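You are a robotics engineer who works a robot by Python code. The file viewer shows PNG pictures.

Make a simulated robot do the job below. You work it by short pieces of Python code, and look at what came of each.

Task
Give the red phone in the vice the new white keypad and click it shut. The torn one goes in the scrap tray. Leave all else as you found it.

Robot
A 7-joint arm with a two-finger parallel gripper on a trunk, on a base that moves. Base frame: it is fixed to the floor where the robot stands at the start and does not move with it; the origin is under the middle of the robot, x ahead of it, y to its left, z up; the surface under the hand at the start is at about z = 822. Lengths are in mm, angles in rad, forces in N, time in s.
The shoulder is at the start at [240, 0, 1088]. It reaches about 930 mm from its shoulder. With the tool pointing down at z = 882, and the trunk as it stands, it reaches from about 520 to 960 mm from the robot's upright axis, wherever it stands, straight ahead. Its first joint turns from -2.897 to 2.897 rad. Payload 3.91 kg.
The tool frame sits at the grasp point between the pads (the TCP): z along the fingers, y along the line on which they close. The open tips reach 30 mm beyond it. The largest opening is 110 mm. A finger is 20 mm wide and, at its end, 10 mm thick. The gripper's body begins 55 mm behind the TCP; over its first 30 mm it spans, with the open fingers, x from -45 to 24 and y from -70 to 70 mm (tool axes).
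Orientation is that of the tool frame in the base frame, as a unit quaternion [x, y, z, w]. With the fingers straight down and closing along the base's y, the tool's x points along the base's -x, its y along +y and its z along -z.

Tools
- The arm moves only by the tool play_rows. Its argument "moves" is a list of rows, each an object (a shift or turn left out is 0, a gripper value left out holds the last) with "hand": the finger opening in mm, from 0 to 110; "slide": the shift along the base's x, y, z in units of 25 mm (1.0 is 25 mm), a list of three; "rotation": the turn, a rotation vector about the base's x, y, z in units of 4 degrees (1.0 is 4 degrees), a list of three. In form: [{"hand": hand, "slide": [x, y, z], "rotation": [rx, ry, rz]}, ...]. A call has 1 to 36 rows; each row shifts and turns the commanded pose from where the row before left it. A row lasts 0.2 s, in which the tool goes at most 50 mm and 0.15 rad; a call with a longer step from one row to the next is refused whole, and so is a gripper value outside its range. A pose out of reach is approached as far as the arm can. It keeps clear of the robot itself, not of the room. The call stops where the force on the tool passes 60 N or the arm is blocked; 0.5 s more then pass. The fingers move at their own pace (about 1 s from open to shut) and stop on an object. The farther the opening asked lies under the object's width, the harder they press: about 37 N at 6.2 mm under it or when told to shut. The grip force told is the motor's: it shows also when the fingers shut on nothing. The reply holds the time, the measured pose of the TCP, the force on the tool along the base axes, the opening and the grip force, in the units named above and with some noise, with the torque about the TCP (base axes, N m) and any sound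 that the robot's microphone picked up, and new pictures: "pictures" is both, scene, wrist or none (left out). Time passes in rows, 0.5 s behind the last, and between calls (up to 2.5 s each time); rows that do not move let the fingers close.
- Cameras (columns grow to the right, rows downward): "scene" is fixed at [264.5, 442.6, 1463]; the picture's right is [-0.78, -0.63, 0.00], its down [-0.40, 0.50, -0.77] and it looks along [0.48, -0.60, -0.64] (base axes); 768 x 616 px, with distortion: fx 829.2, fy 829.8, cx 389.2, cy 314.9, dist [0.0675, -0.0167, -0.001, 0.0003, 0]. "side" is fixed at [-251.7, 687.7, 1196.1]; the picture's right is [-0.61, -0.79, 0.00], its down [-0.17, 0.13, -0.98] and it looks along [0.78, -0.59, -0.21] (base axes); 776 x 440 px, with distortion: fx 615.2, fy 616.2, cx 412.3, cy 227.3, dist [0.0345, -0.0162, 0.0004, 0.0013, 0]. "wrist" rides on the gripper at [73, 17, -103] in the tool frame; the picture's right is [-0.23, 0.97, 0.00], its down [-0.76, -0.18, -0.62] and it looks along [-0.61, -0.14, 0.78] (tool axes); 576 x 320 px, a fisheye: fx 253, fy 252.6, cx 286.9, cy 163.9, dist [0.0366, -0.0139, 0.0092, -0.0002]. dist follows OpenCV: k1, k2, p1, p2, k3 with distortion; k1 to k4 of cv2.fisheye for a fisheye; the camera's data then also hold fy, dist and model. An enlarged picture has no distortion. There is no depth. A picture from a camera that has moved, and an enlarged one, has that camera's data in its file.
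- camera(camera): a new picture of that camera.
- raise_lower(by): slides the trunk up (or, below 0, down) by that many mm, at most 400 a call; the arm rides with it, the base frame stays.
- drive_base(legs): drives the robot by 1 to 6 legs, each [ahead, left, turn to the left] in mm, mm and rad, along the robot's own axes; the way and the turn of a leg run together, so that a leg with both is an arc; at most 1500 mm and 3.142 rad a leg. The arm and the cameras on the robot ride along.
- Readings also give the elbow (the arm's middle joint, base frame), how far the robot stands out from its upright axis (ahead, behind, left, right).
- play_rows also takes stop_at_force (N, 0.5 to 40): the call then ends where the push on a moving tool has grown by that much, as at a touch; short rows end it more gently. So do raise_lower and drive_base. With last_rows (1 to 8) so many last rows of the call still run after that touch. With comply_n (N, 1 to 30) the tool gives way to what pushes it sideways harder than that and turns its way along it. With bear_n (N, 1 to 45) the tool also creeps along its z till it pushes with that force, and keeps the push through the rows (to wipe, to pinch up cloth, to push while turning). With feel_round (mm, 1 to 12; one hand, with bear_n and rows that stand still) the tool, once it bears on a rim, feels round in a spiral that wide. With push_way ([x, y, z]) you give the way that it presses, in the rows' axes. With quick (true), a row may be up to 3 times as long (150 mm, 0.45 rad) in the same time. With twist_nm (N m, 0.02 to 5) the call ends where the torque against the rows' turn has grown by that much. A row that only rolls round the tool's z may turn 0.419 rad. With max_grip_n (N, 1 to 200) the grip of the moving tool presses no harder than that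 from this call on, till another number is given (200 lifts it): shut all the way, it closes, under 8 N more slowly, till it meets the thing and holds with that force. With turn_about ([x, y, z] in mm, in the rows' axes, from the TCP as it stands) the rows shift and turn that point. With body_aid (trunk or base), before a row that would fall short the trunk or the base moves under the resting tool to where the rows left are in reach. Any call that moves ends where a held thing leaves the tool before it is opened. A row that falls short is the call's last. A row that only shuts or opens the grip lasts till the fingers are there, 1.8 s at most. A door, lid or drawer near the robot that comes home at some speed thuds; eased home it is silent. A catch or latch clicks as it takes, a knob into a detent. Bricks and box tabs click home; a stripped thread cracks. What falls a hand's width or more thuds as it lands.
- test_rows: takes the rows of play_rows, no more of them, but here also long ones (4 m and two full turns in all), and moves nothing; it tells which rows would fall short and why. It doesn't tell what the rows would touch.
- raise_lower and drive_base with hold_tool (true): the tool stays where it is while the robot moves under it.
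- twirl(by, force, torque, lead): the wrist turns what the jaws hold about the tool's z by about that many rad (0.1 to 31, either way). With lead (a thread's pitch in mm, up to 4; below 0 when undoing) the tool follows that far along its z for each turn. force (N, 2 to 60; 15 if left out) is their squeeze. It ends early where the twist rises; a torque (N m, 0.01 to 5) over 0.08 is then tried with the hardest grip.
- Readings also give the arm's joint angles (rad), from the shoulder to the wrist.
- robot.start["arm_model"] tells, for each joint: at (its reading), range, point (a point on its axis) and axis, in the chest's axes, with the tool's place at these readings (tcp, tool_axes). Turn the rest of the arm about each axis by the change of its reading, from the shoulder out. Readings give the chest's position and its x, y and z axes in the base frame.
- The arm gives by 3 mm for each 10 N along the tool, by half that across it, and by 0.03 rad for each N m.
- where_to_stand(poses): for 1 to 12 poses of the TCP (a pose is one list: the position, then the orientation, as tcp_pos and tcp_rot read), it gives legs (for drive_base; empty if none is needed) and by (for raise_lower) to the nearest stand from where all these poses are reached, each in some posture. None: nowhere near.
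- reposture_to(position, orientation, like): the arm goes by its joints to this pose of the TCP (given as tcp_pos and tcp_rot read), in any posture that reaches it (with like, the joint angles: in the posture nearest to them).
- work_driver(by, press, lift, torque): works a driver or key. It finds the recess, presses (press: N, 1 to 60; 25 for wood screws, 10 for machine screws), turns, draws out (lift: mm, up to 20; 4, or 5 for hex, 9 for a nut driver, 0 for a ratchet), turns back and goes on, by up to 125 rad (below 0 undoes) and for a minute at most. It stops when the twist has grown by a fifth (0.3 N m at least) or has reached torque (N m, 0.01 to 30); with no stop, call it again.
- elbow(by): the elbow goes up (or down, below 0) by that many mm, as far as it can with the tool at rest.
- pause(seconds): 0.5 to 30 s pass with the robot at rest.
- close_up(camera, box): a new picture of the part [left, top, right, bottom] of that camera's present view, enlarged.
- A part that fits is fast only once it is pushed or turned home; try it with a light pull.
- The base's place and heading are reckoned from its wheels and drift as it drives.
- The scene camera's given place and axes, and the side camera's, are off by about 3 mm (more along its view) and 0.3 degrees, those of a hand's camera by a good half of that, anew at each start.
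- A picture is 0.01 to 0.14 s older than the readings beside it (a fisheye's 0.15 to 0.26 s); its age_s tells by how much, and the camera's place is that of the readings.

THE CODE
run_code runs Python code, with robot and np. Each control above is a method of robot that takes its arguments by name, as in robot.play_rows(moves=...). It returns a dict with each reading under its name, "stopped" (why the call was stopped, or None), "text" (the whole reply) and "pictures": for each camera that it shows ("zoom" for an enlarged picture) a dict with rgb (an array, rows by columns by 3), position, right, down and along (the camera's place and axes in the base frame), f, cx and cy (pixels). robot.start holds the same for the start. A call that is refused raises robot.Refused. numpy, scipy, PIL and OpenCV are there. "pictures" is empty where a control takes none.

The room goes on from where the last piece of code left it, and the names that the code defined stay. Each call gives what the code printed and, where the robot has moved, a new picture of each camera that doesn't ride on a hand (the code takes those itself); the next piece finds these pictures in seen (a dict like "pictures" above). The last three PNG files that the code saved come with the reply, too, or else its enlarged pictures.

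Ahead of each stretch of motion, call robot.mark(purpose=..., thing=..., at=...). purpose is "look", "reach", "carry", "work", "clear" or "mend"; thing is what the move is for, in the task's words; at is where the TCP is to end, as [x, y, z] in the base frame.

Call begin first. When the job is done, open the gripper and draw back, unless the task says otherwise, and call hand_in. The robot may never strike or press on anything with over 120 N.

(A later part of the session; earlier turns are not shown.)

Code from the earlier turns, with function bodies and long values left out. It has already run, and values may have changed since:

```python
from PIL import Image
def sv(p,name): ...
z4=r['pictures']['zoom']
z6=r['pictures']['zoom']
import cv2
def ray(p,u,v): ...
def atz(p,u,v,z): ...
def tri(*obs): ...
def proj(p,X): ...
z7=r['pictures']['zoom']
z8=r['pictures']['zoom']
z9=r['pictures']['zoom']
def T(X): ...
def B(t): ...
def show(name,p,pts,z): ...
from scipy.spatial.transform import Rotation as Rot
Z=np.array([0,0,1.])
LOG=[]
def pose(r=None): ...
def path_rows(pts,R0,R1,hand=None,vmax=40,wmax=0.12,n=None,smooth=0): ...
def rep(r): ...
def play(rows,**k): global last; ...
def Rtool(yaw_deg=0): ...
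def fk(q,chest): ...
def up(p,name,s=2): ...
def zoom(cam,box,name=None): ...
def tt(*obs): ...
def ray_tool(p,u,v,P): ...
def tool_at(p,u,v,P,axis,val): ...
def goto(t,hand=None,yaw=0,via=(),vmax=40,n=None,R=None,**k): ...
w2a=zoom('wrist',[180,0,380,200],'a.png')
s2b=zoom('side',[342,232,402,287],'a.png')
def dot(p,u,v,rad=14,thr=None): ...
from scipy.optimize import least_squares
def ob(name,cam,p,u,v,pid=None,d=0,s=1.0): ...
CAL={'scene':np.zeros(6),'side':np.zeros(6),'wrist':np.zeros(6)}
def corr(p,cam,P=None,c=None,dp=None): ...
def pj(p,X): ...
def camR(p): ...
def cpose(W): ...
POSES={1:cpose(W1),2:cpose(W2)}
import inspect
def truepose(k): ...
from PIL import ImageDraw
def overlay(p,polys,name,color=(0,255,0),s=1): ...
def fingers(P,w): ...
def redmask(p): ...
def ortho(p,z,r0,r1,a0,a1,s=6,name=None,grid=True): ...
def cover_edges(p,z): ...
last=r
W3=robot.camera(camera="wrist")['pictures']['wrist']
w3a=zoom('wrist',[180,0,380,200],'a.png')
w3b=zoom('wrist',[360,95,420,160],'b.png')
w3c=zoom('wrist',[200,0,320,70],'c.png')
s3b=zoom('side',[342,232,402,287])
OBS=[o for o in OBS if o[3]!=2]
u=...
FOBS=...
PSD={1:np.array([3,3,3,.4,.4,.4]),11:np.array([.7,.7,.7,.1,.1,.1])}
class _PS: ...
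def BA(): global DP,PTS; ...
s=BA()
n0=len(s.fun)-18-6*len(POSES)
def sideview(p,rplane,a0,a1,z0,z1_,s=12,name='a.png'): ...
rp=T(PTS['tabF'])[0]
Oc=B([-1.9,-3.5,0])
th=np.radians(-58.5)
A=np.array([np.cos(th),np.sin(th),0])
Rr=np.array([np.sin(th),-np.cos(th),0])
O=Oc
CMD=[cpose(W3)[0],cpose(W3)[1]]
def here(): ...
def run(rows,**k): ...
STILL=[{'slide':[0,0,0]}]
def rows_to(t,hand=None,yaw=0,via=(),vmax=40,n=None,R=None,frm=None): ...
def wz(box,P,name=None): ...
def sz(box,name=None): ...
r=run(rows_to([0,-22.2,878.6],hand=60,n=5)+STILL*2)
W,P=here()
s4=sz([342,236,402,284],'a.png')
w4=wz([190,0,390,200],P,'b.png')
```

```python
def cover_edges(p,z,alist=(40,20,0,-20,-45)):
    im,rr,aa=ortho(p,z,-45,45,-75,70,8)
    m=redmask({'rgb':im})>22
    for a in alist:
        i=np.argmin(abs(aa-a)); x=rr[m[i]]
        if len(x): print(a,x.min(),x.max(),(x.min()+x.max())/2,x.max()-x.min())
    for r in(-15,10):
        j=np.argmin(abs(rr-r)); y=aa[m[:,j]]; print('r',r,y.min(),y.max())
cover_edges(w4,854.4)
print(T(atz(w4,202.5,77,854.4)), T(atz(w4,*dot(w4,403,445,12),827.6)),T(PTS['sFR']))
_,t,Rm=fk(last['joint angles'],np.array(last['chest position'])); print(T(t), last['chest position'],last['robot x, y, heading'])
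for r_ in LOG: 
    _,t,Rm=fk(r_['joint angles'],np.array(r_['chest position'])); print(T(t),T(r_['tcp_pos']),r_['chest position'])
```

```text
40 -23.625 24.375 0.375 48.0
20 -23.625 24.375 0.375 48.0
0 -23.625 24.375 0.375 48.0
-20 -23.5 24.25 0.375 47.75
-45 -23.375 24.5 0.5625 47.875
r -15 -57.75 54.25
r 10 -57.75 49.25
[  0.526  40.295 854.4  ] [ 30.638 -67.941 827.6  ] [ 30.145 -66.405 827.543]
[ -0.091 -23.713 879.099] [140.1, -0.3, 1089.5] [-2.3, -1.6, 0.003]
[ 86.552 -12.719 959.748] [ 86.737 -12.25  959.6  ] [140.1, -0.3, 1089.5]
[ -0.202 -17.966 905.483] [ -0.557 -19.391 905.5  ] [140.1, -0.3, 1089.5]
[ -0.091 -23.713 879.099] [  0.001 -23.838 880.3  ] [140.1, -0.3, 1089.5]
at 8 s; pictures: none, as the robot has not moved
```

```python
def sl(dr=0,da=0,dz=0,hand=None,rot=None):
    row={'slide':((dr*Rr+da*A+dz*Z)/25).tolist()}
    if hand is not None: row['hand']=float(hand)
    if rot is not None: row['rotation']=((rot[0]*Rr+rot[1]*A+rot[2]*Z)/4).tolist()
    return row
r=run([sl(0.4,1.3,-0.5,hand=55,rot=(-0.2,0,-0.25)),sl(hand=38)]+STILL*2)
W,P=here(); s5=sz([342,236,402,284],'a.png'); w5=wz([190,0,390,200],P,'b.png')
print(T(atz(w5,*dot(w5,*pj(w5,PTS['sFR']),14),827.6)) if 0 else '')
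```

```text
t 9.2 T [  0.064 -22.587 878.9  ] rot(r,a,z) [-0.244 -0.268 -0.322] F(r,a,z) [3.215 0.845 0.3  ] tq [-0.03, 0.06, 0.03] w 47.0 gf 34.3 stop None
  true T [  1.24  -22.747 877.634] rot [-0.248 -0.298 -0.172]  tip [  1.396 -22.877 847.635]  cmd [  0.4 -20.9 878.1]
at 9 s; pictures: scene, side, a.png, b.png
```

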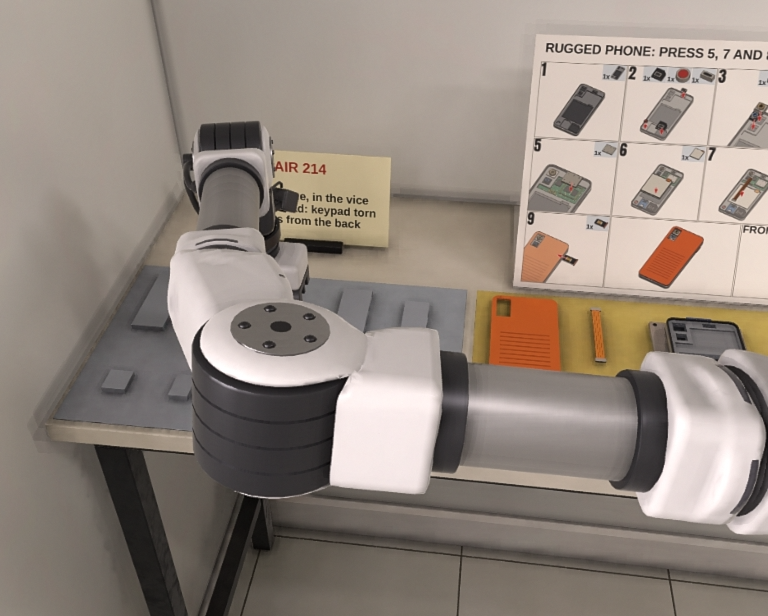

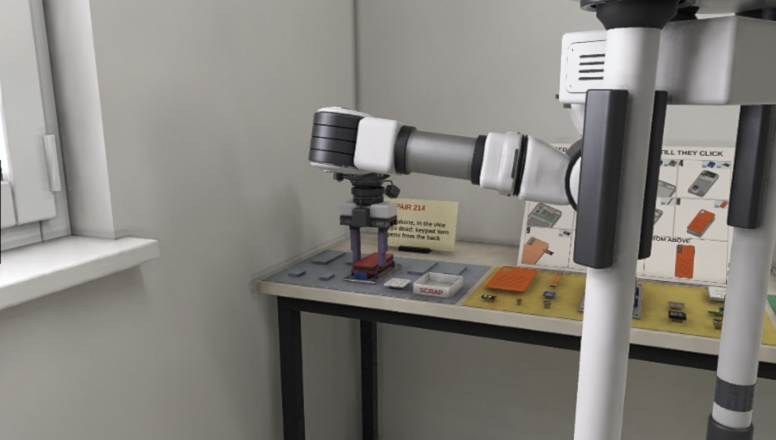

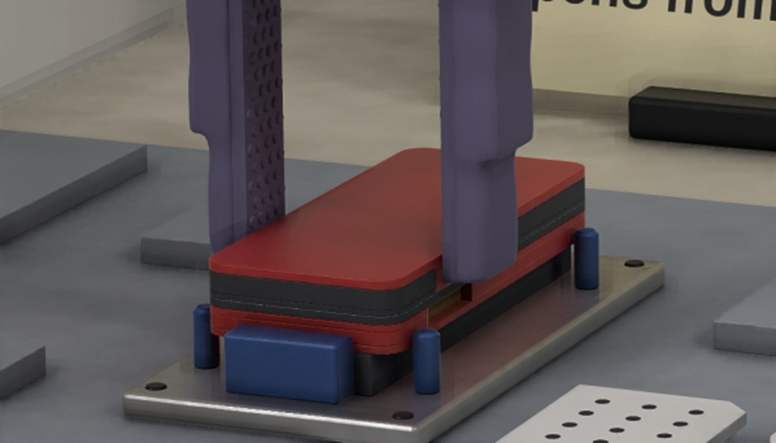

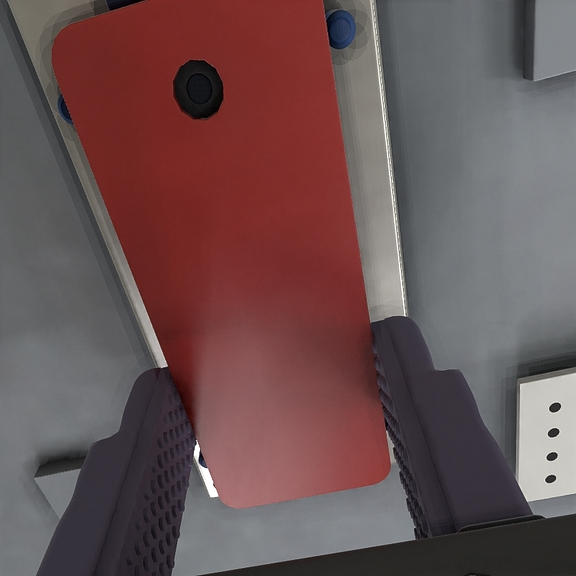

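```python
G_cover=dict(cmd=(CMD[0].copy(),CMD[1]),pic=w5,P=P,r=last)
robot.mark(purpose="work",thing="back cover of the red phone",at=B([0,-22,900]).tolist())
r=run([sl(dz=2)]*4+[sl(dz=3.5)]*4,stop_at_force=35)
print(r['text'])
r=robot.pause(seconds=0.5); last=r; rep(r)
W,P=here(); s6=sz([342,230,402,284],'a.png'); w6=wz([190,0,390,200],P,'b.png')
```

```text
t 11.2 T [ -0.081 -21.677 901.4  ] rot(r,a,z) [-0.3   -0.168 -0.166] F(r,a,z) [ 0.446 -0.038  0.5  ] tq [-0.03, -0.02, 0.03] w 47.0 gf 34.2 stop None
  >> heard: pop
t: 11.2
tcp_pos: [798.5, 2.5, 901.4]
tcp_rot: [0.872, -0.49, -0.003, 0.0]
force: [-0.4, -0.2, 0.5]
ft_torque: [-0.03, -0.02, 0.03]
grip_width: 47.0
gripper_force: 34.2
joint angles: [-0.784, 1.728, 1.688, 1.571, 1.41, 1.459, 0.257]
elbow: [518.7, 229.5, 1137.2]
joints allow a turn about the tool's z of: [2.618, -3.316]
trunk travel left (down, up): [-603.0, 79.0]
robot x, y, heading: [-2.3, -1.6, 0.003]
stands out: [859.0, 340.0, 340.0, 340.0]
chest position: [140.1, -0.3, 1089.5]
chest axes: [[1.0, 0.0, 0.0], [0.0, 1.0, 0.0], [0.0, 0.0, 1.0]]
heard: pop
t 11.7 T [ -0.081 -21.677 901.3  ] rot(r,a,z) [-0.3   -0.168 -0.166] F(r,a,z) [ 0.897  0.506 -0.3  ] tq [-0.02, 0.02, -0.02] w 47.0 gf 34.9 stop None
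  true T [  0.209 -22.965 900.333] rot [-0.212 -0.135 -0.237]  tip [  0.279 -23.076 870.333]  cmd [  0.4 -20.9 900.1]
at 12 s; pictures: scene, side, a.png, b.png
```

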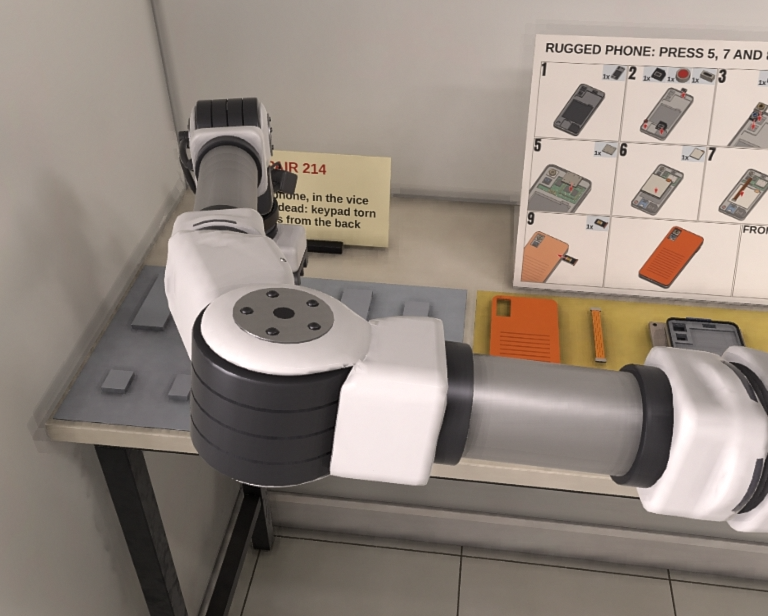

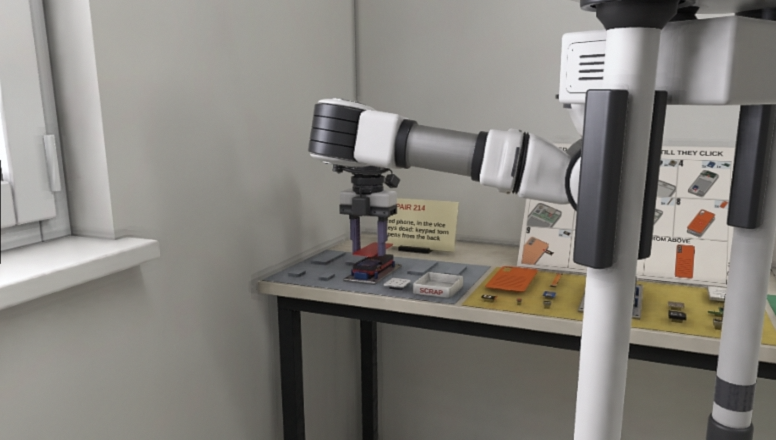

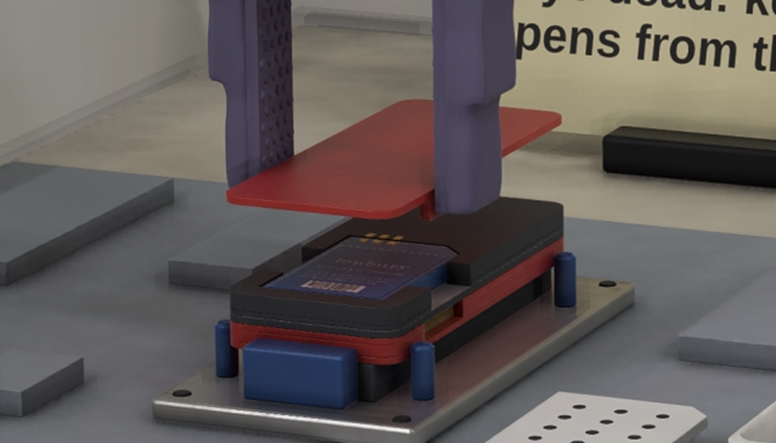

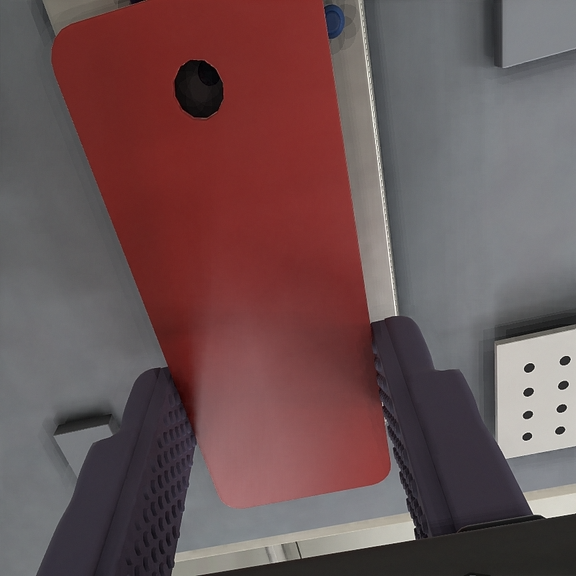

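```python
z7c,z8c=corr(z7,'scene'),corr(z8,'scene')
show('longR',z8c,[(204,239),(315,247),(358,55),(253,48)],828)
show('medR',z8c,[(453,227),(545,233),(563,98),(475,93)],828)
show('medL',z7c,[(509,246),(597,252),(654,118),(569,112)],828)
show('longL',z7c,[(226,264),(355,274),(461,65),(339,57)],828)
show('smL2',z7c,[(375,551),(454,557),(490,471),(413,465)],828)
z9c=corr(z9,'side')
print(tt((z8c,453,227),(z9c,513,207)),tt((z8c,563,98),(z9c,679,153)),tt((z8c,315,261),(z9c,355,224)))
print('tray',tt((z8c,338,507),(z9c,287,283)),tt((z8c,622,330),(z9c,647,229)))
show('tray',z8c,[(338,507),(606,529),(626,327),(378,308)],842)
s6b=sz([350,250,398,278],'a.png')
```

```text
longR [[67.7, 24.9], [103.3, 25.5], [103.1, 125.2], [66.7, 124.7]] c [ 85.221  75.057 828.   ]
medR [[145.7, 40.4], [175.2, 41.1], [174.9, 110.3], [145.2, 109.4]] c [160.271  75.284 828.   ]
medL [[-90.6, 43.3], [-64.6, 43.8], [-64.8, 107.2], [-91.2, 106.9]] c [-77.794  75.318 828.   ]
longL [[-168.9, 25.6], [-130.7, 25.9], [-131.0, 125.9], [-169.8, 125.2]] c [-150.115   75.645  828.   ]
smL2 [[-88.6, -81.1], [-67.4, -80.7], [-67.8, -48.3], [-89.0, -48.5]] c [-78.221 -64.661 828.   ]
(array([145.589,  41.45 , 827.038]), [0.02, 0.02]) (array([174.955, 110.426, 827.929]), [0.03, 0.03]) (array([103.122,  25.515, 821.918]), [0.07, 0.07])
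tray (array([129.644, -99.321, 843.34 ]), [0.5, 0.5]) (array([203.147, -17.192, 843.024]), [0.25, 0.25])
tray [[129.0, -98.4], [204.7, -97.5], [204.4, -14.5], [129.2, -15.3]] c [166.831 -56.413 842.   ]
at 12 s; pictures: a.png
```

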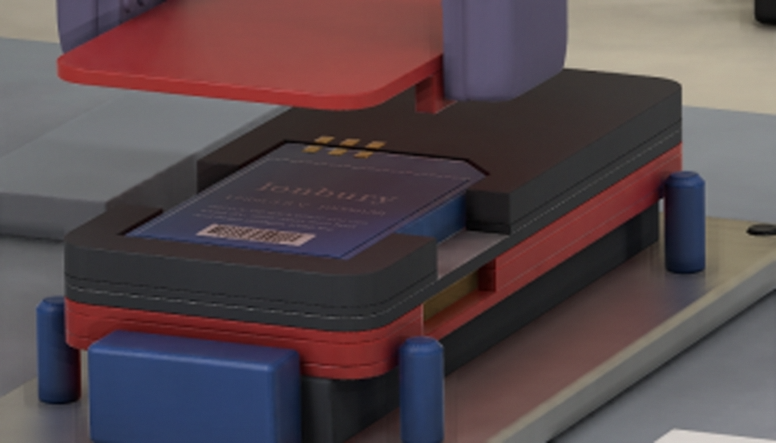

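```python
def spline_rows(pts,hand=None,vmax=32,R1=None,hands=None,frm=None,n=None):
    # smooth path through corner points (T frame), corners rounded by Chaikin cutting
    p,R0=frm or CMD
    P=[np.array(p)]+[B(t) for t in pts]
    for _ in range(3):
        Q=[P[0]]
        for i in range(len(P)-1):
            a,b=P[i],P[i+1]
            if i>0: Q.append(0.75*a+0.25*b)
            if i<len(P)-2: Q.append(0.25*a+0.75*b)
        Q.append(P[-1]); P=Q
    P=np.array(P); s=np.r_[0,np.cumsum(np.linalg.norm(np.diff(P,axis=0),axis=1))]; L=s[-1]
    n=n or int(max(3,np.ceil(1.5*L/vmax)))
    t=np.linspace(0,1,n+1); u=0.12*t+0.88*(3*t**2-2*t**3)
    Q=np.stack([np.interp(u*L,s,P[:,i]) for i in range(3)],1)
    rv=((R1 or R0)*R0.inv()).as_rotvec(); rows=[]
    for i in range(n):
        row={'slide':((Q[i+1]-Q[i])/25).tolist(),'rotation':(np.degrees(rv*(u[i+1]-u[i]))/4).tolist()}
        if hand is not None: row['hand']=float(hand)
        rows.append(row)
    return rows
robot.mark(purpose="carry",thing="back cover of the red phone",at=B([160.5,54,853.5]).tolist())
rows=spline_rows([[160.5,54.3,900],[160.5,54.3,856.5]])+[sl(dz=-1.8),sl(dz=-1.2)]+STILL*2
r=run(rows); W,P=here()
w7=wz([170,0,410,220],P,'b.png'); s7=sz([415,240,485,290],'a.png')
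```

```text
t 14.6 T [160.802  52.726 853.6  ] rot(r,a,z) [-0.244 -0.268 -0.166] F(r,a,z) [-0.27   0.517  3.1  ] tq [0.05, 0.02, 0.02] w 47.0 gf 34.1 stop None
  true T [161.315  52.835 853.942] rot [-0.22  -0.142 -0.204]  tip [161.389  52.72  823.942]  cmd [160.5  54.3 853.5]
at 15 s; pictures: scene, side, b.png, a.png
```

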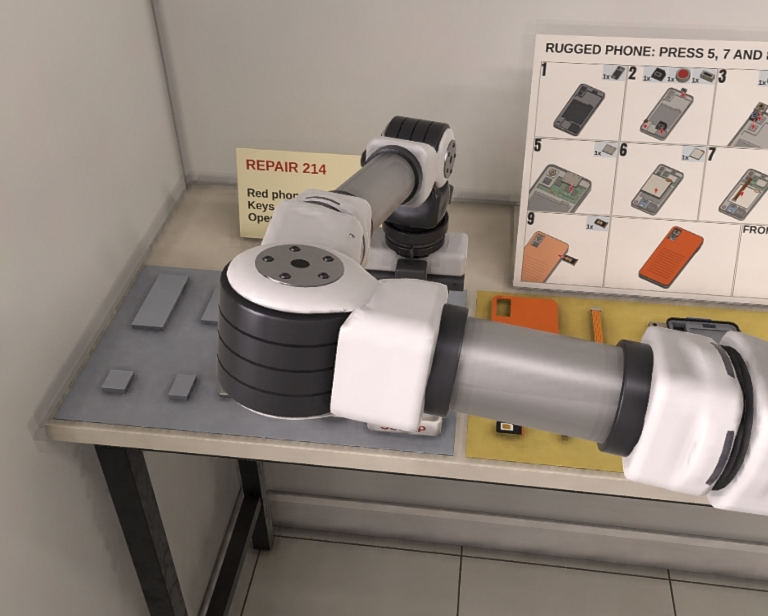

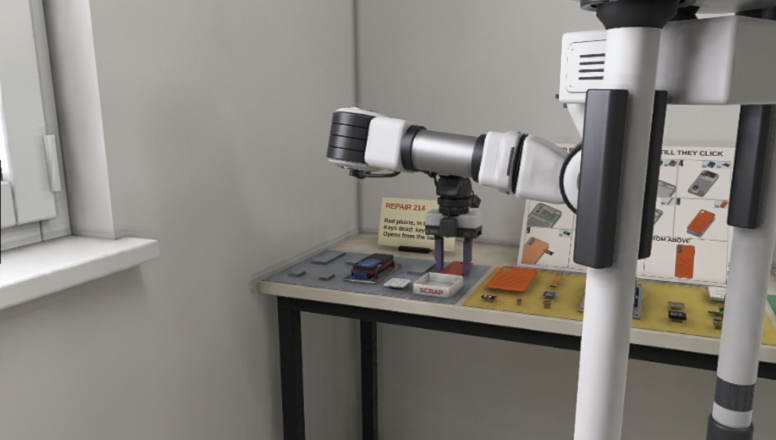

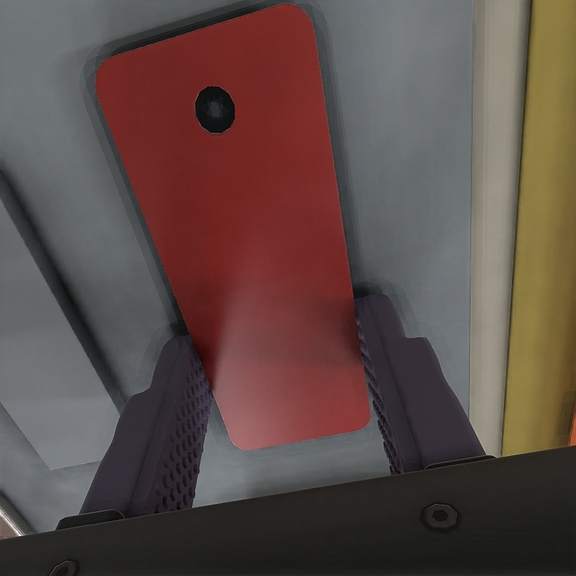

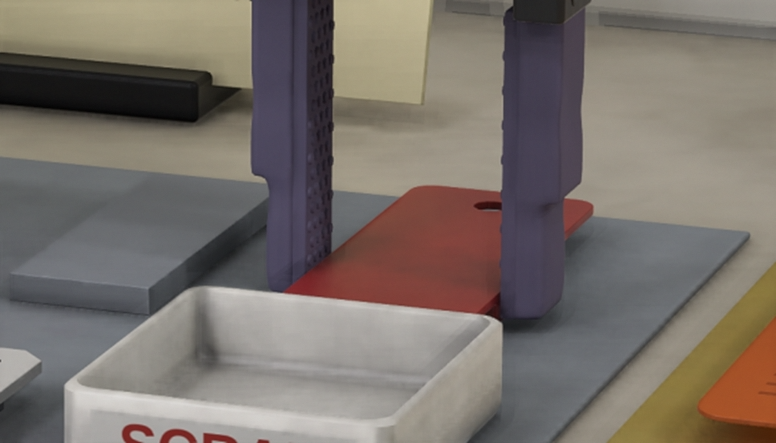

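```python
PL_cover=dict(cmd=(CMD[0].copy(),CMD[1]),pic=w7)
robot.mark(purpose="clear",thing="back cover of the red phone",at=B([160.5,54.3,885]).tolist())
r=run([sl(dz=0.5,hand=58)]+STILL)
robot.mark(purpose="reach",thing="battery and frame of the red phone",at=B([0,-15,905]).tolist())
r=run(spline_rows([[160.5,54.3,912],[0.4,-14,903]],hand=58)+STILL*2); W,P=here()
up(W,'w.png')
w8=wz([205,0,355,170],P,'b.png'); s8=sz([346,246,400,284],'a.png'); P8=P
```

```text
t 15.6 T [160.175  51.703 852.8  ] rot(r,a,z) [-0.244 -0.268 -0.166] F(r,a,z) [0.025 0.806 0.3  ] tq [0.02, 0.02, -0.01] w 58.1 gf 0.1 stop None
t 18.1 T [  0.251 -13.67  902.9  ] rot(r,a,z) [-0.244 -0.268 -0.166] F(r,a,z) [-0.214 -0.924  0.3  ] tq [0.03, 0.03, -0.01] w 58.1 gf 0.0 stop None
  true T [  0.466 -13.921 901.354] rot [-0.166 -0.205 -0.214]  tip [  0.573 -14.008 871.354]  cmd [  0.4 -14.  903. ]
at 18 s; pictures: scene, side, w.png, b.png, a.png
```

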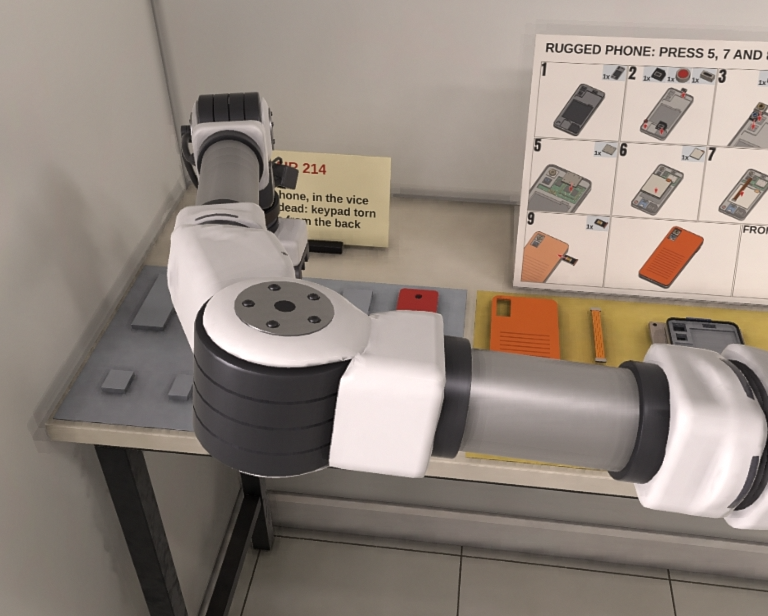

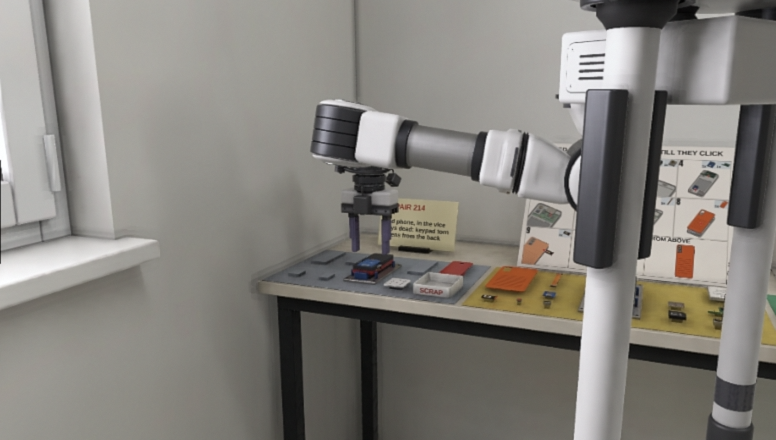

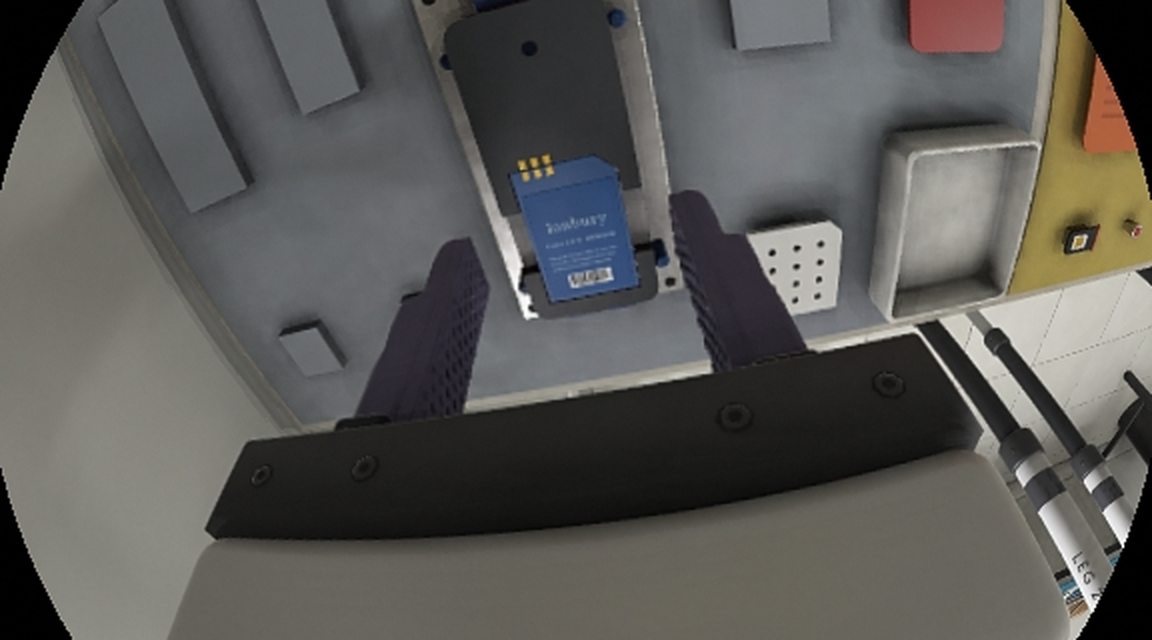

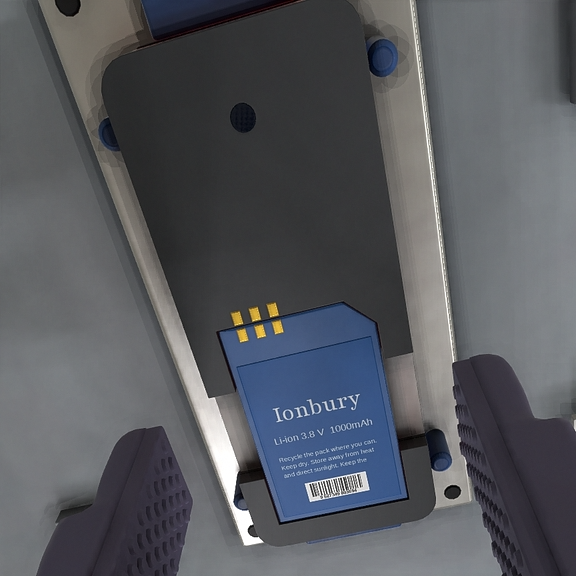

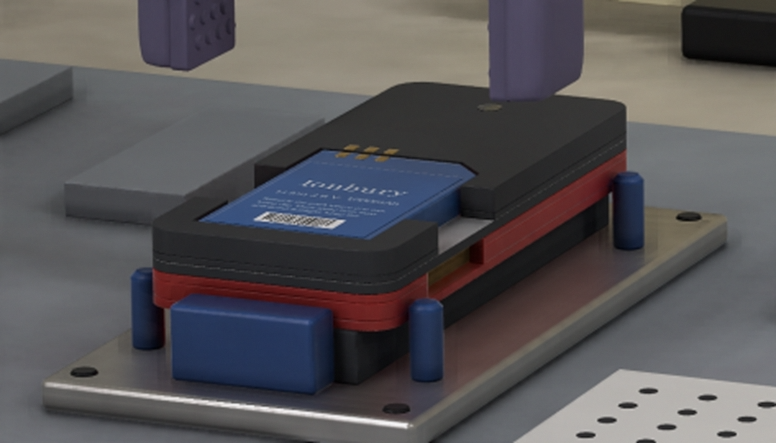

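```python
LM={n:(PTS[n].copy(),4.4) for n in ['sFL','sFR','sBL','sBR']}
for n in ['sFL','sFR','sBL','sBR']: LM[n][0][2]=827.8
for i in range(12): LM['k%d'%i]=(PTS['k%d'%i].copy(),3.3)
def find_dot(p,X,dia,search=3.0):
    t=T(X); s=12; h=dia/2+search+1.5
    im,rr,aa=ortho(p,t[2],t[0]-h,t[0]+h,t[1]-h,t[1]+h,s)
    g=cv2.GaussianBlur(im.astype(np.float32).mean(2),(0,0),1)
    best=None
    lo,hi=np.percentile(g,3),np.percentile(g,75)
    for fr in(0.5,0.35,0.25,0.65):
        m=(g<lo+fr*(hi-lo)).astype(np.uint8)
        n,lab,st,cen=cv2.connectedComponentsWithStats(m)
        for i in range(1,n):
            x,y,w,hh,ar=st[i]
            if x==0 or y==0 or x+w==m.shape[1] or y+hh==m.shape[0]: continue
            d=2*np.sqrt(ar/np.pi)/s
            if abs(d-dia)>0.2*dia or abs(w-hh)>0.22*max(w,hh) or ar<0.68*w*hh: continue
            c=np.array([rr[0]+cen[i][0]/s,aa[0]-cen[i][1]/s]); e=np.linalg.norm(c-t[:2])
            if e<search and (best is None or e<best[0]): best=(e,c,d)
        if best: break
    if best is None: return None
    return pj(p,B([best[1][0],best[1][1],t[2]])),best
def wbox(W,X,half=48):
    u,v=proj(W,X)[0]; H,Wd=W['rgb'].shape[:2]
    if not(2<u<Wd-2 and 2<v<H-2): return None
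    x0=int(np.clip(u-half,0,Wd-2*half)); y0=int(np.clip(v-half,0,H-2*half)); return [x0,y0,x0+2*half,y0+2*half]
def shift_pic(p,P,d):
    q=dict(p); dR=Rot.from_rotvec(np.radians(d[3:])); q['position']=P[0]+dR.apply(p['position']-P[0])+d[:3]
    for k in('right','down','along'): q[k]=dR.apply(p[k])
    return q
def locate(W,P,names=None,verbose=True):
    obs=[]; pics=[]
    for n,(X,dia) in LM.items():
        if names and n not in names: continue
        box=wbox(W,X)
        if box is None: continue
        p=None
        for q in pics:
            u,v=pj(q,X)
            if 60<u<516 and 60<v<516: p=q;break
        if p is None: p=wz(box,P); pics.append(p)
        f=find_dot(p,X,dia)
        if f: obs.append((n,p,X,f[0]))
    def res(d):
        out=[]
        for n,p,X,uv in obs:
            sg=(0.12 if n[0]=='s' else 0.25)*p['f']/((X-p['position'])@p['along'])
            out+=list((pj(shift_pic(p,P,d),X)-uv)/sg)
        return np.r_[out,d/[1.2,1.2,1.2,.12,.12,.12]]
    s=least_squares(res,np.zeros(6),loss='soft_l1'); d=s.x
    Pt=(P[0]+d[:3],Rot.from_rotvec(np.radians(d[3:]))*P[1]); e=np.degrees((Pt[1]*Rtool().inv()).as_rotvec())
    if verbose: print('  located',T(Pt[0]),'rot',np.array([e@Rr,e@A,e[2]]),'tip',T(Pt[0]+Pt[1].apply([0,0,30])),[o[0] for o in obs],'maxres',np.abs(s.fun[:-6]).max() if obs else None)
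    return Pt,d
Pt,d=locate(W,P)
w8t=shift_pic(w8,P,d)
ortho(w8t,852.4,-40,40,-70,65,7,'a.png');
```

```text
located [ -0.081 -14.414 902.676] rot [-0.18  -0.186 -0.191] tip [  0.016 -14.508 872.676] ['sFR', 'k0', 'k1', 'k2', 'k3', 'k4', 'k5', 'k7', 'k8', 'k10', 'k11'] maxres 0.4861766033489022
at 18 s; pictures: a.png
```

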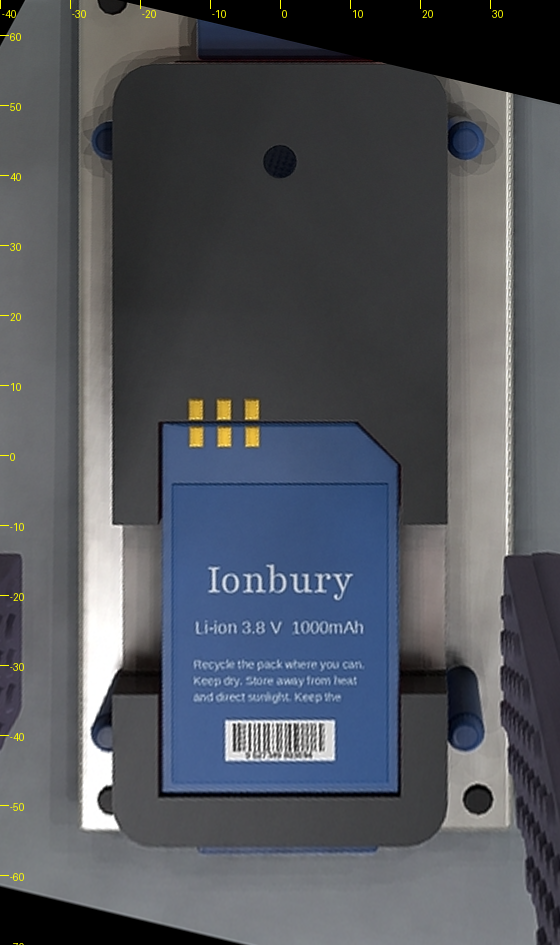

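```python
robot.mark(purpose="reach",thing="inner frame of the red phone",at=B([0,3,876.5]).tolist())
r=run(spline_rows([[0.4,3.2,895],[0.4,3.2,876.7]],hand=56,vmax=12)+STILL*2); W,P=here(); Pt,d=locate(W,P)
s9=sz([346,240,406,284],'a.png'); overlay(s9,fingers(Pt,56),'b.png')
```

```text
t 19.6 T [  0.057   2.281 877.5  ] rot(r,a,z) [ 0.112 -0.2   -0.322] F(r,a,z) [ 0.171 -0.104  0.   ] tq [0.01, 0.02, -0.03] w 56.1 gf 0.1 stop None
  true T [  1.771   0.78  875.766] rot [-0.031 -0.258 -0.313]  tip [  1.906   0.763 845.766]  cmd [  0.4   3.2 876.7]
  located [ -0.116   2.387 876.946] rot [-0.039 -0.213 -0.273] tip [ -0.005   2.366 846.946] ['sFR', 'sBL', 'k1', 'k2', 'k4', 'k5'] maxres 0.7020945053094981
at 20 s; pictures: scene, side, a.png, b.png
```

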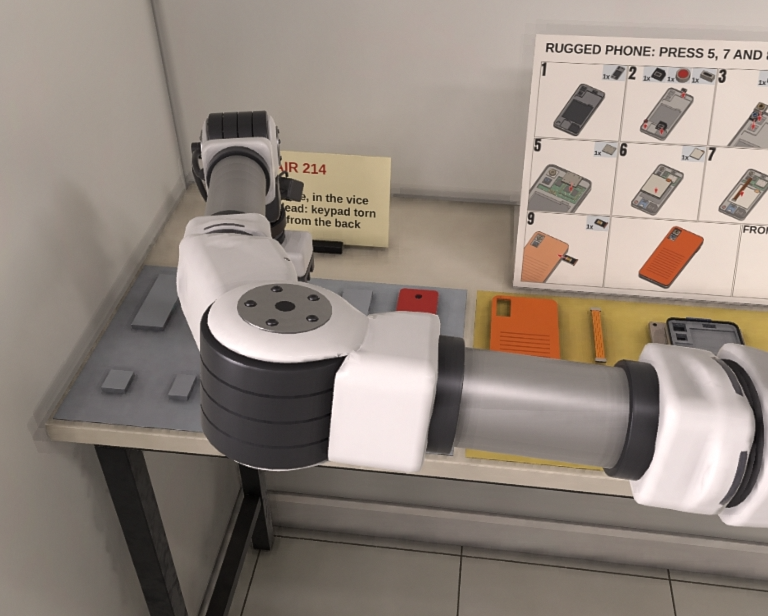

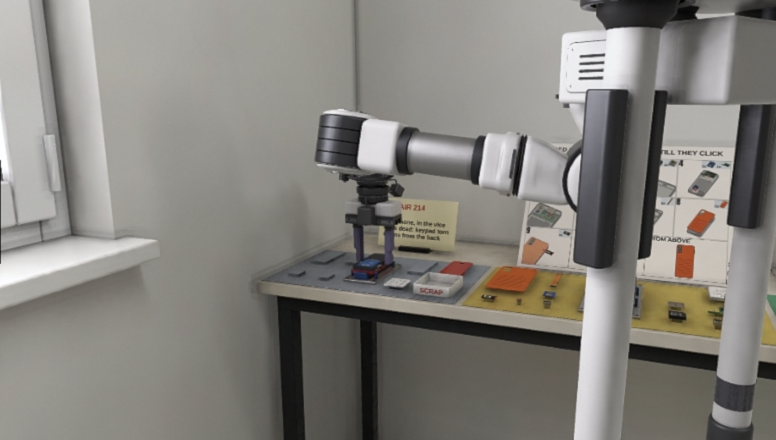

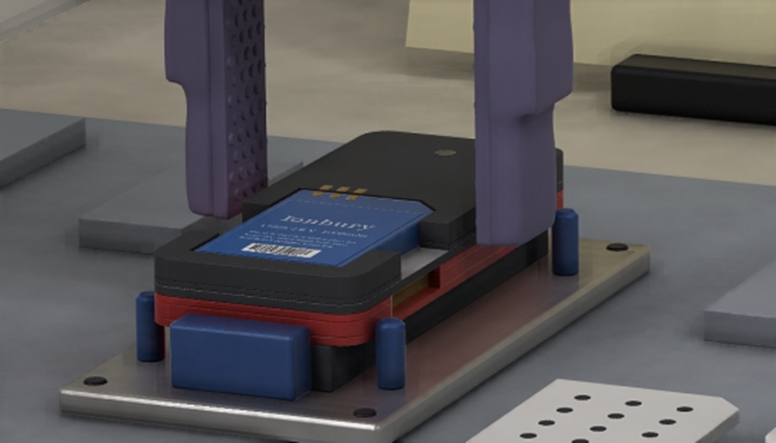

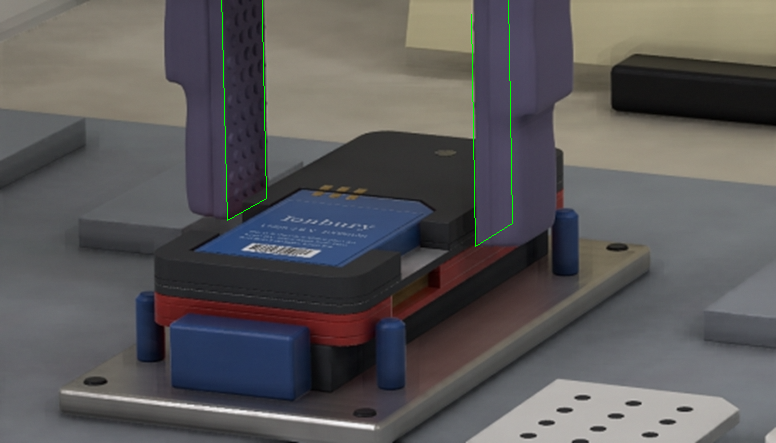

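```python
r=run([sl(0.1,0,-0.5,hand=38,rot=(0,0,0.15))]+STILL*2); W,P=here(); Pt,d=locate(W,P)
G_frame=dict(cmd=(CMD[0].copy(),CMD[1]),pic=shift_pic(wz([190,0,390,200],P,'b.png'),P,d),P=Pt,r=last)
robot.mark(purpose="work",thing="inner frame of the red phone",at=B([0,3,898]).tolist())
r=run([sl(dz=1.5)]*6+[sl(dz=3.25)]*4,stop_at_force=22)
r=robot.pause(seconds=0.5); last=r; rep(r)
W,P=here(); Pt,d=locate(W,P); s10=sz([346,236,406,284],'a.png'); w10=shift_pic(wz([190,0,390,200],P,'c.png'),P,d)
```

```text
t 20.3 T [  2.274   0.923 877.2  ] rot(r,a,z) [ 0.112 -0.2   -0.322] F(r,a,z) [-1.048 -0.179  0.6  ] tq [-0.01, -0.01, -0.02] w 47.2 gf 34.7 stop None
  true T [  1.024   2.135 875.687] rot [ 0.043 -0.204 -0.307]  tip [  1.131   2.157 845.687]  cmd [  0.5   3.2 876.2]
  located [  0.055   1.984 877.005] rot [ 0.022 -0.172 -0.279] tip [  0.145   1.996 847.005] ['sFR', 'sBL', 'k1', 'k2', 'k4', 'k5'] maxres 0.5959733266666238
t 22.7 T [ -0.754   1.723 898.7  ] rot(r,a,z) [ 0.112 -0.2   -0.322] F(r,a,z) [ 0.688  0.165 -0.7  ] tq [-0.01, 0.02, -0.01] w 47.0 gf 33.4 stop None
  >> heard: pop
t 23.2 T [ -0.754   1.723 898.6  ] rot(r,a,z) [ 0.112 -0.2   -0.322] F(r,a,z) [ 0.008 -0.943 -0.6  ] tq [-0.01, 0.02, -0.01] w 47.0 gf 33.7 stop None
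  true T [  1.369   0.591 897.459] rot [-0.03  -0.278 -0.292]  tip [  1.515   0.575 867.459]  cmd [  0.5   3.2 898.2]
  located [ -0.484   1.445 898.347] rot [-0.02  -0.263 -0.25 ] tip [ -0.347   1.434 868.347] ['sBL', 'k0', 'k1', 'k2', 'k3', 'k4', 'k5', 'k6', 'k7', 'k8', 'k9', 'k10', 'k11'] maxres 0.16617856732439323
at 23 s; pictures: scene, side, b.png, a.png, c.png
```

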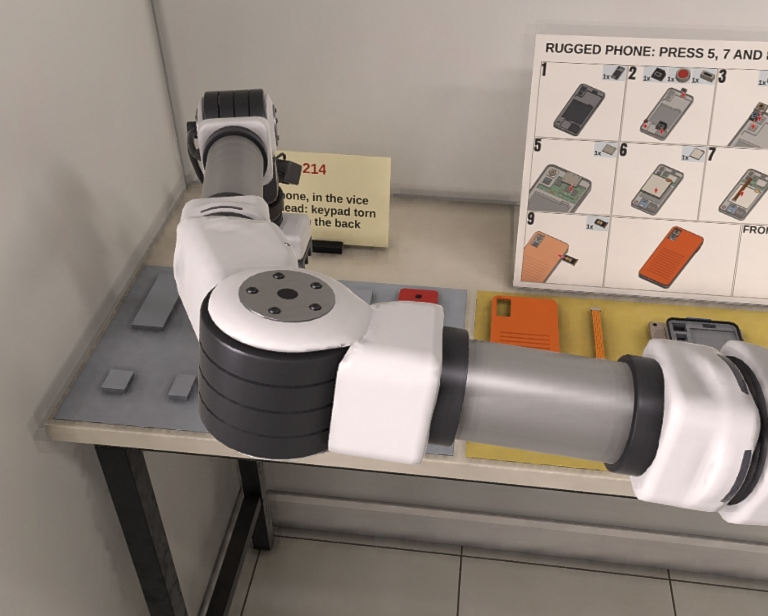

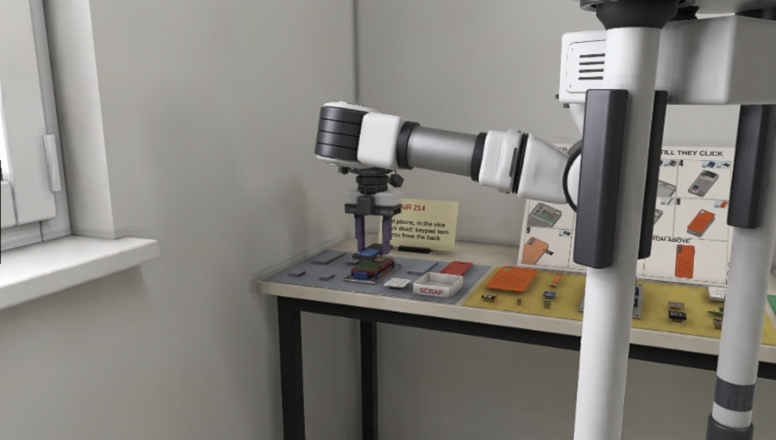

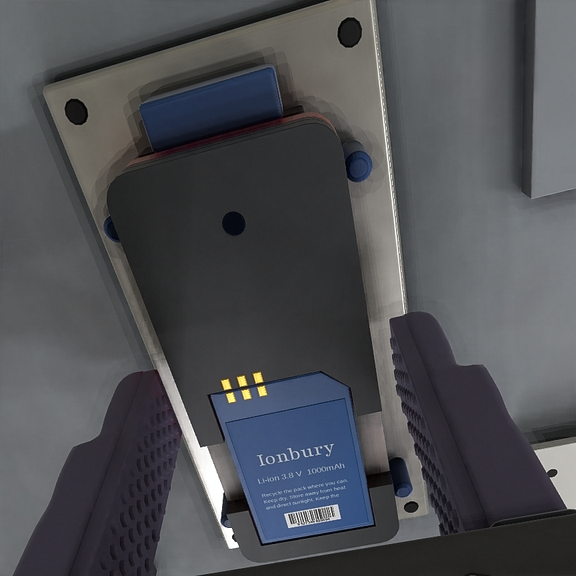

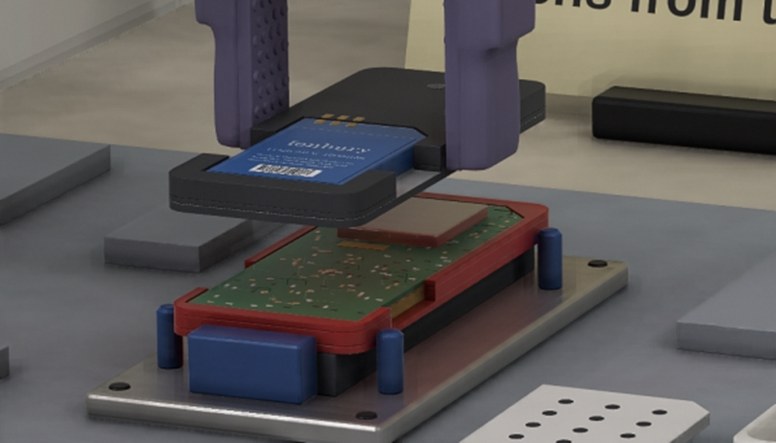

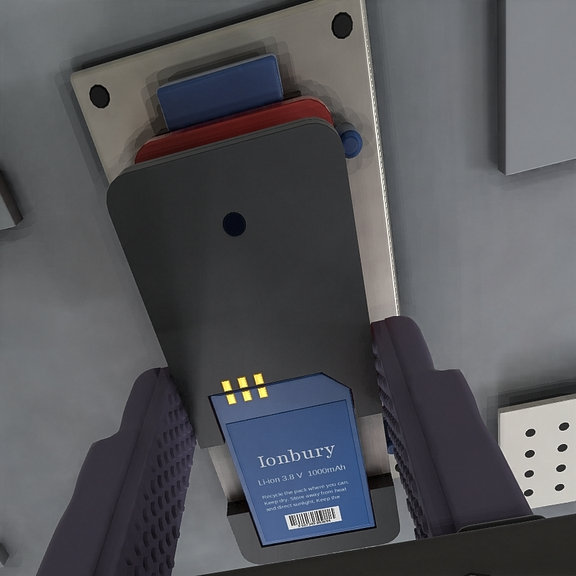

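```python
robot.mark(purpose="carry",thing="inner frame with battery",at=B([85.5,77,860]).tolist())
rows=spline_rows([[85.7,78,899],[85.7,78,863]],vmax=28)+[sl(dz=-1.8),sl(dz=-1.2)]+STILL*2
r=run(rows); W,P=here(); Pt,d=locate(W,P)
w11=shift_pic(wz([170,0,410,220],P,'b.png'),P,d); s11=sz([385,240,465,290],'a.png'); s11b=sz([348,250,398,280],'c.png')
```

```text
t 25.7 T [ 86.117  77.264 861.5  ] rot(r,a,z) [ 0.112 -0.2   -0.322] F(r,a,z) [-0.132  0.55   0.9  ] tq [0.05, -0.04, 0.01] w 47.1 gf 33.3 stop None
  true T [ 86.55   76.65  860.003] rot [ 0.065 -0.398 -0.299]  tip [ 86.758  76.684 830.003]  cmd [ 85.7  78.  860. ]
  located [ 85.228  76.927 861.261] rot [ 0.064 -0.375 -0.303] tip [ 85.424  76.961 831.262] ['sBL'] maxres 0.08036585539540579
at 26 s; pictures: scene, side, b.png, a.png, c.png
```

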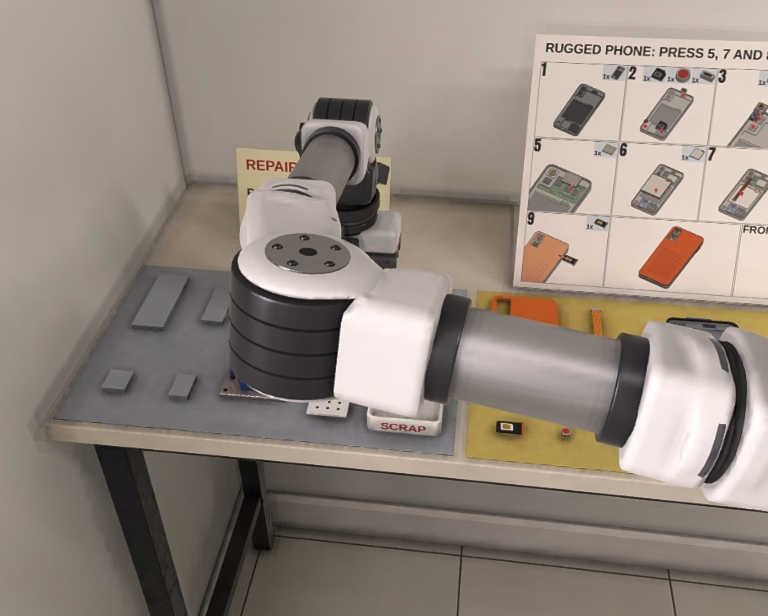

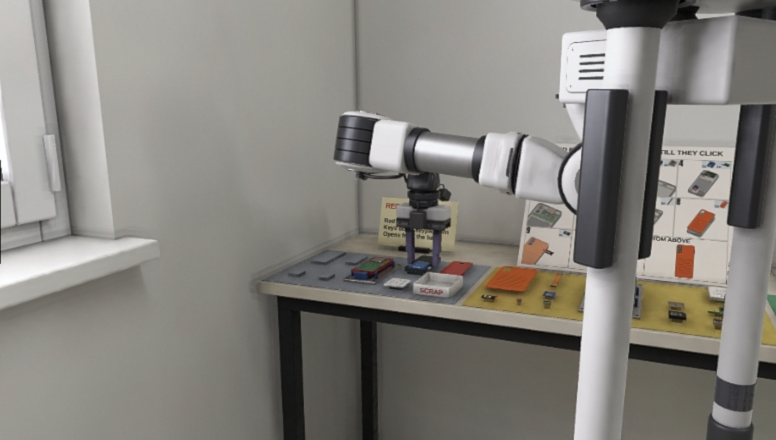

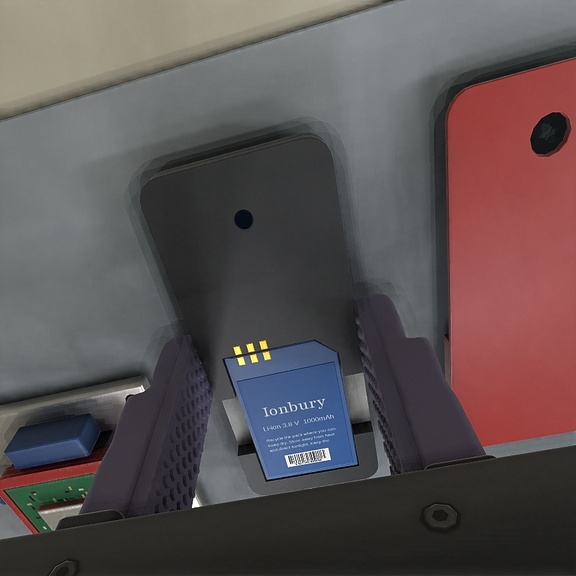

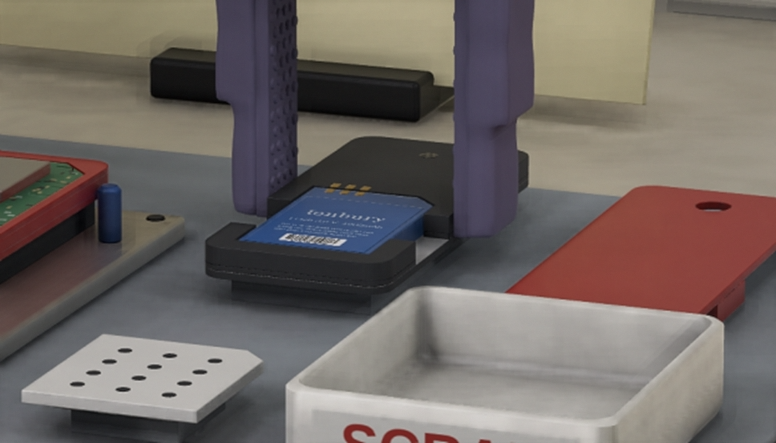

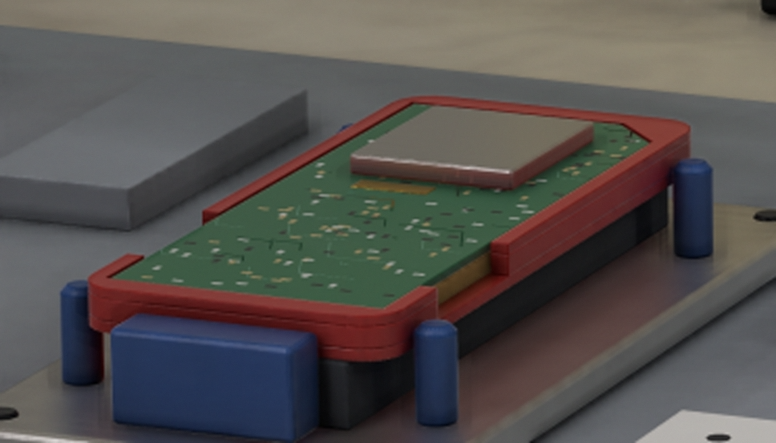

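```python
PL_frame=dict(cmd=(CMD[0].copy(),CMD[1]),pic=w11)
for nm,uv in dict(FL=(352,154),FR=(512,171),BR=(594,121),BL=(443,108)).items(): print(nm,T(atz(s11b,*uv,847)))
robot.mark(purpose="clear",thing="inner frame with battery",at=B([85.7,78,890]).tolist())
r=run([sl(dz=0.2,hand=57)]+STILL)
robot.mark(purpose="reach",thing="circuit board of the red phone",at=B([0,18,898]).tolist())
r=run(spline_rows([[85.7,78,908],[0.5,16,898]],vmax=28)+STILL*2); W,P=here(); Pt,d=locate(W,P)
w12=shift_pic(wz([195,10,385,210],P,'b.png'),P,d); w12b=shift_pic(wz([225,55,325,155],P,'a.png'),P,d); P12=Pt
ortho(w12,844,-40,40,-70,65,7,'c.png');
```

```text
FL [-12.772  11.634 847.   ]
FR [ 12.917  11.321 847.   ]
BR [ 12.86   41.249 847.   ]
BL [-11.149  40.148 847.   ]
t 26.7 T [ 84.613  75.958 859.   ] rot(r,a,z) [ 0.112 -0.2   -0.322] F(r,a,z) [-0.171  0.104  0.2  ] tq [0.0, 0.01, 0.01] w 57.3 gf 0.0 stop None
t 28.8 T [  0.166  13.943 898.5  ] rot(r,a,z) [ 0.112 -0.2   -0.322] F(r,a,z) [ 0.146 -0.91   0.7  ] tq [-0.03, 0.01, 0.03] w 57.3 gf 0.1 stop None
  true T [  1.276  13.161 897.8  ] rot [ 0.028 -0.224 -0.219]  tip [  1.393  13.175 867.801]  cmd [  0.5  16.  898. ]
  located [ -0.13   14.035 898.225] rot [-0.031 -0.132 -0.217] tip [ -0.061  14.018 868.225] ['sFL', 'sFR', 'sBL', 'sBR', 'k1', 'k2', 'k4', 'k5', 'k8', 'k11'] maxres 1.344291546559474
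at 29 s; pictures: scene, side, b.png, a.png, c.png
```

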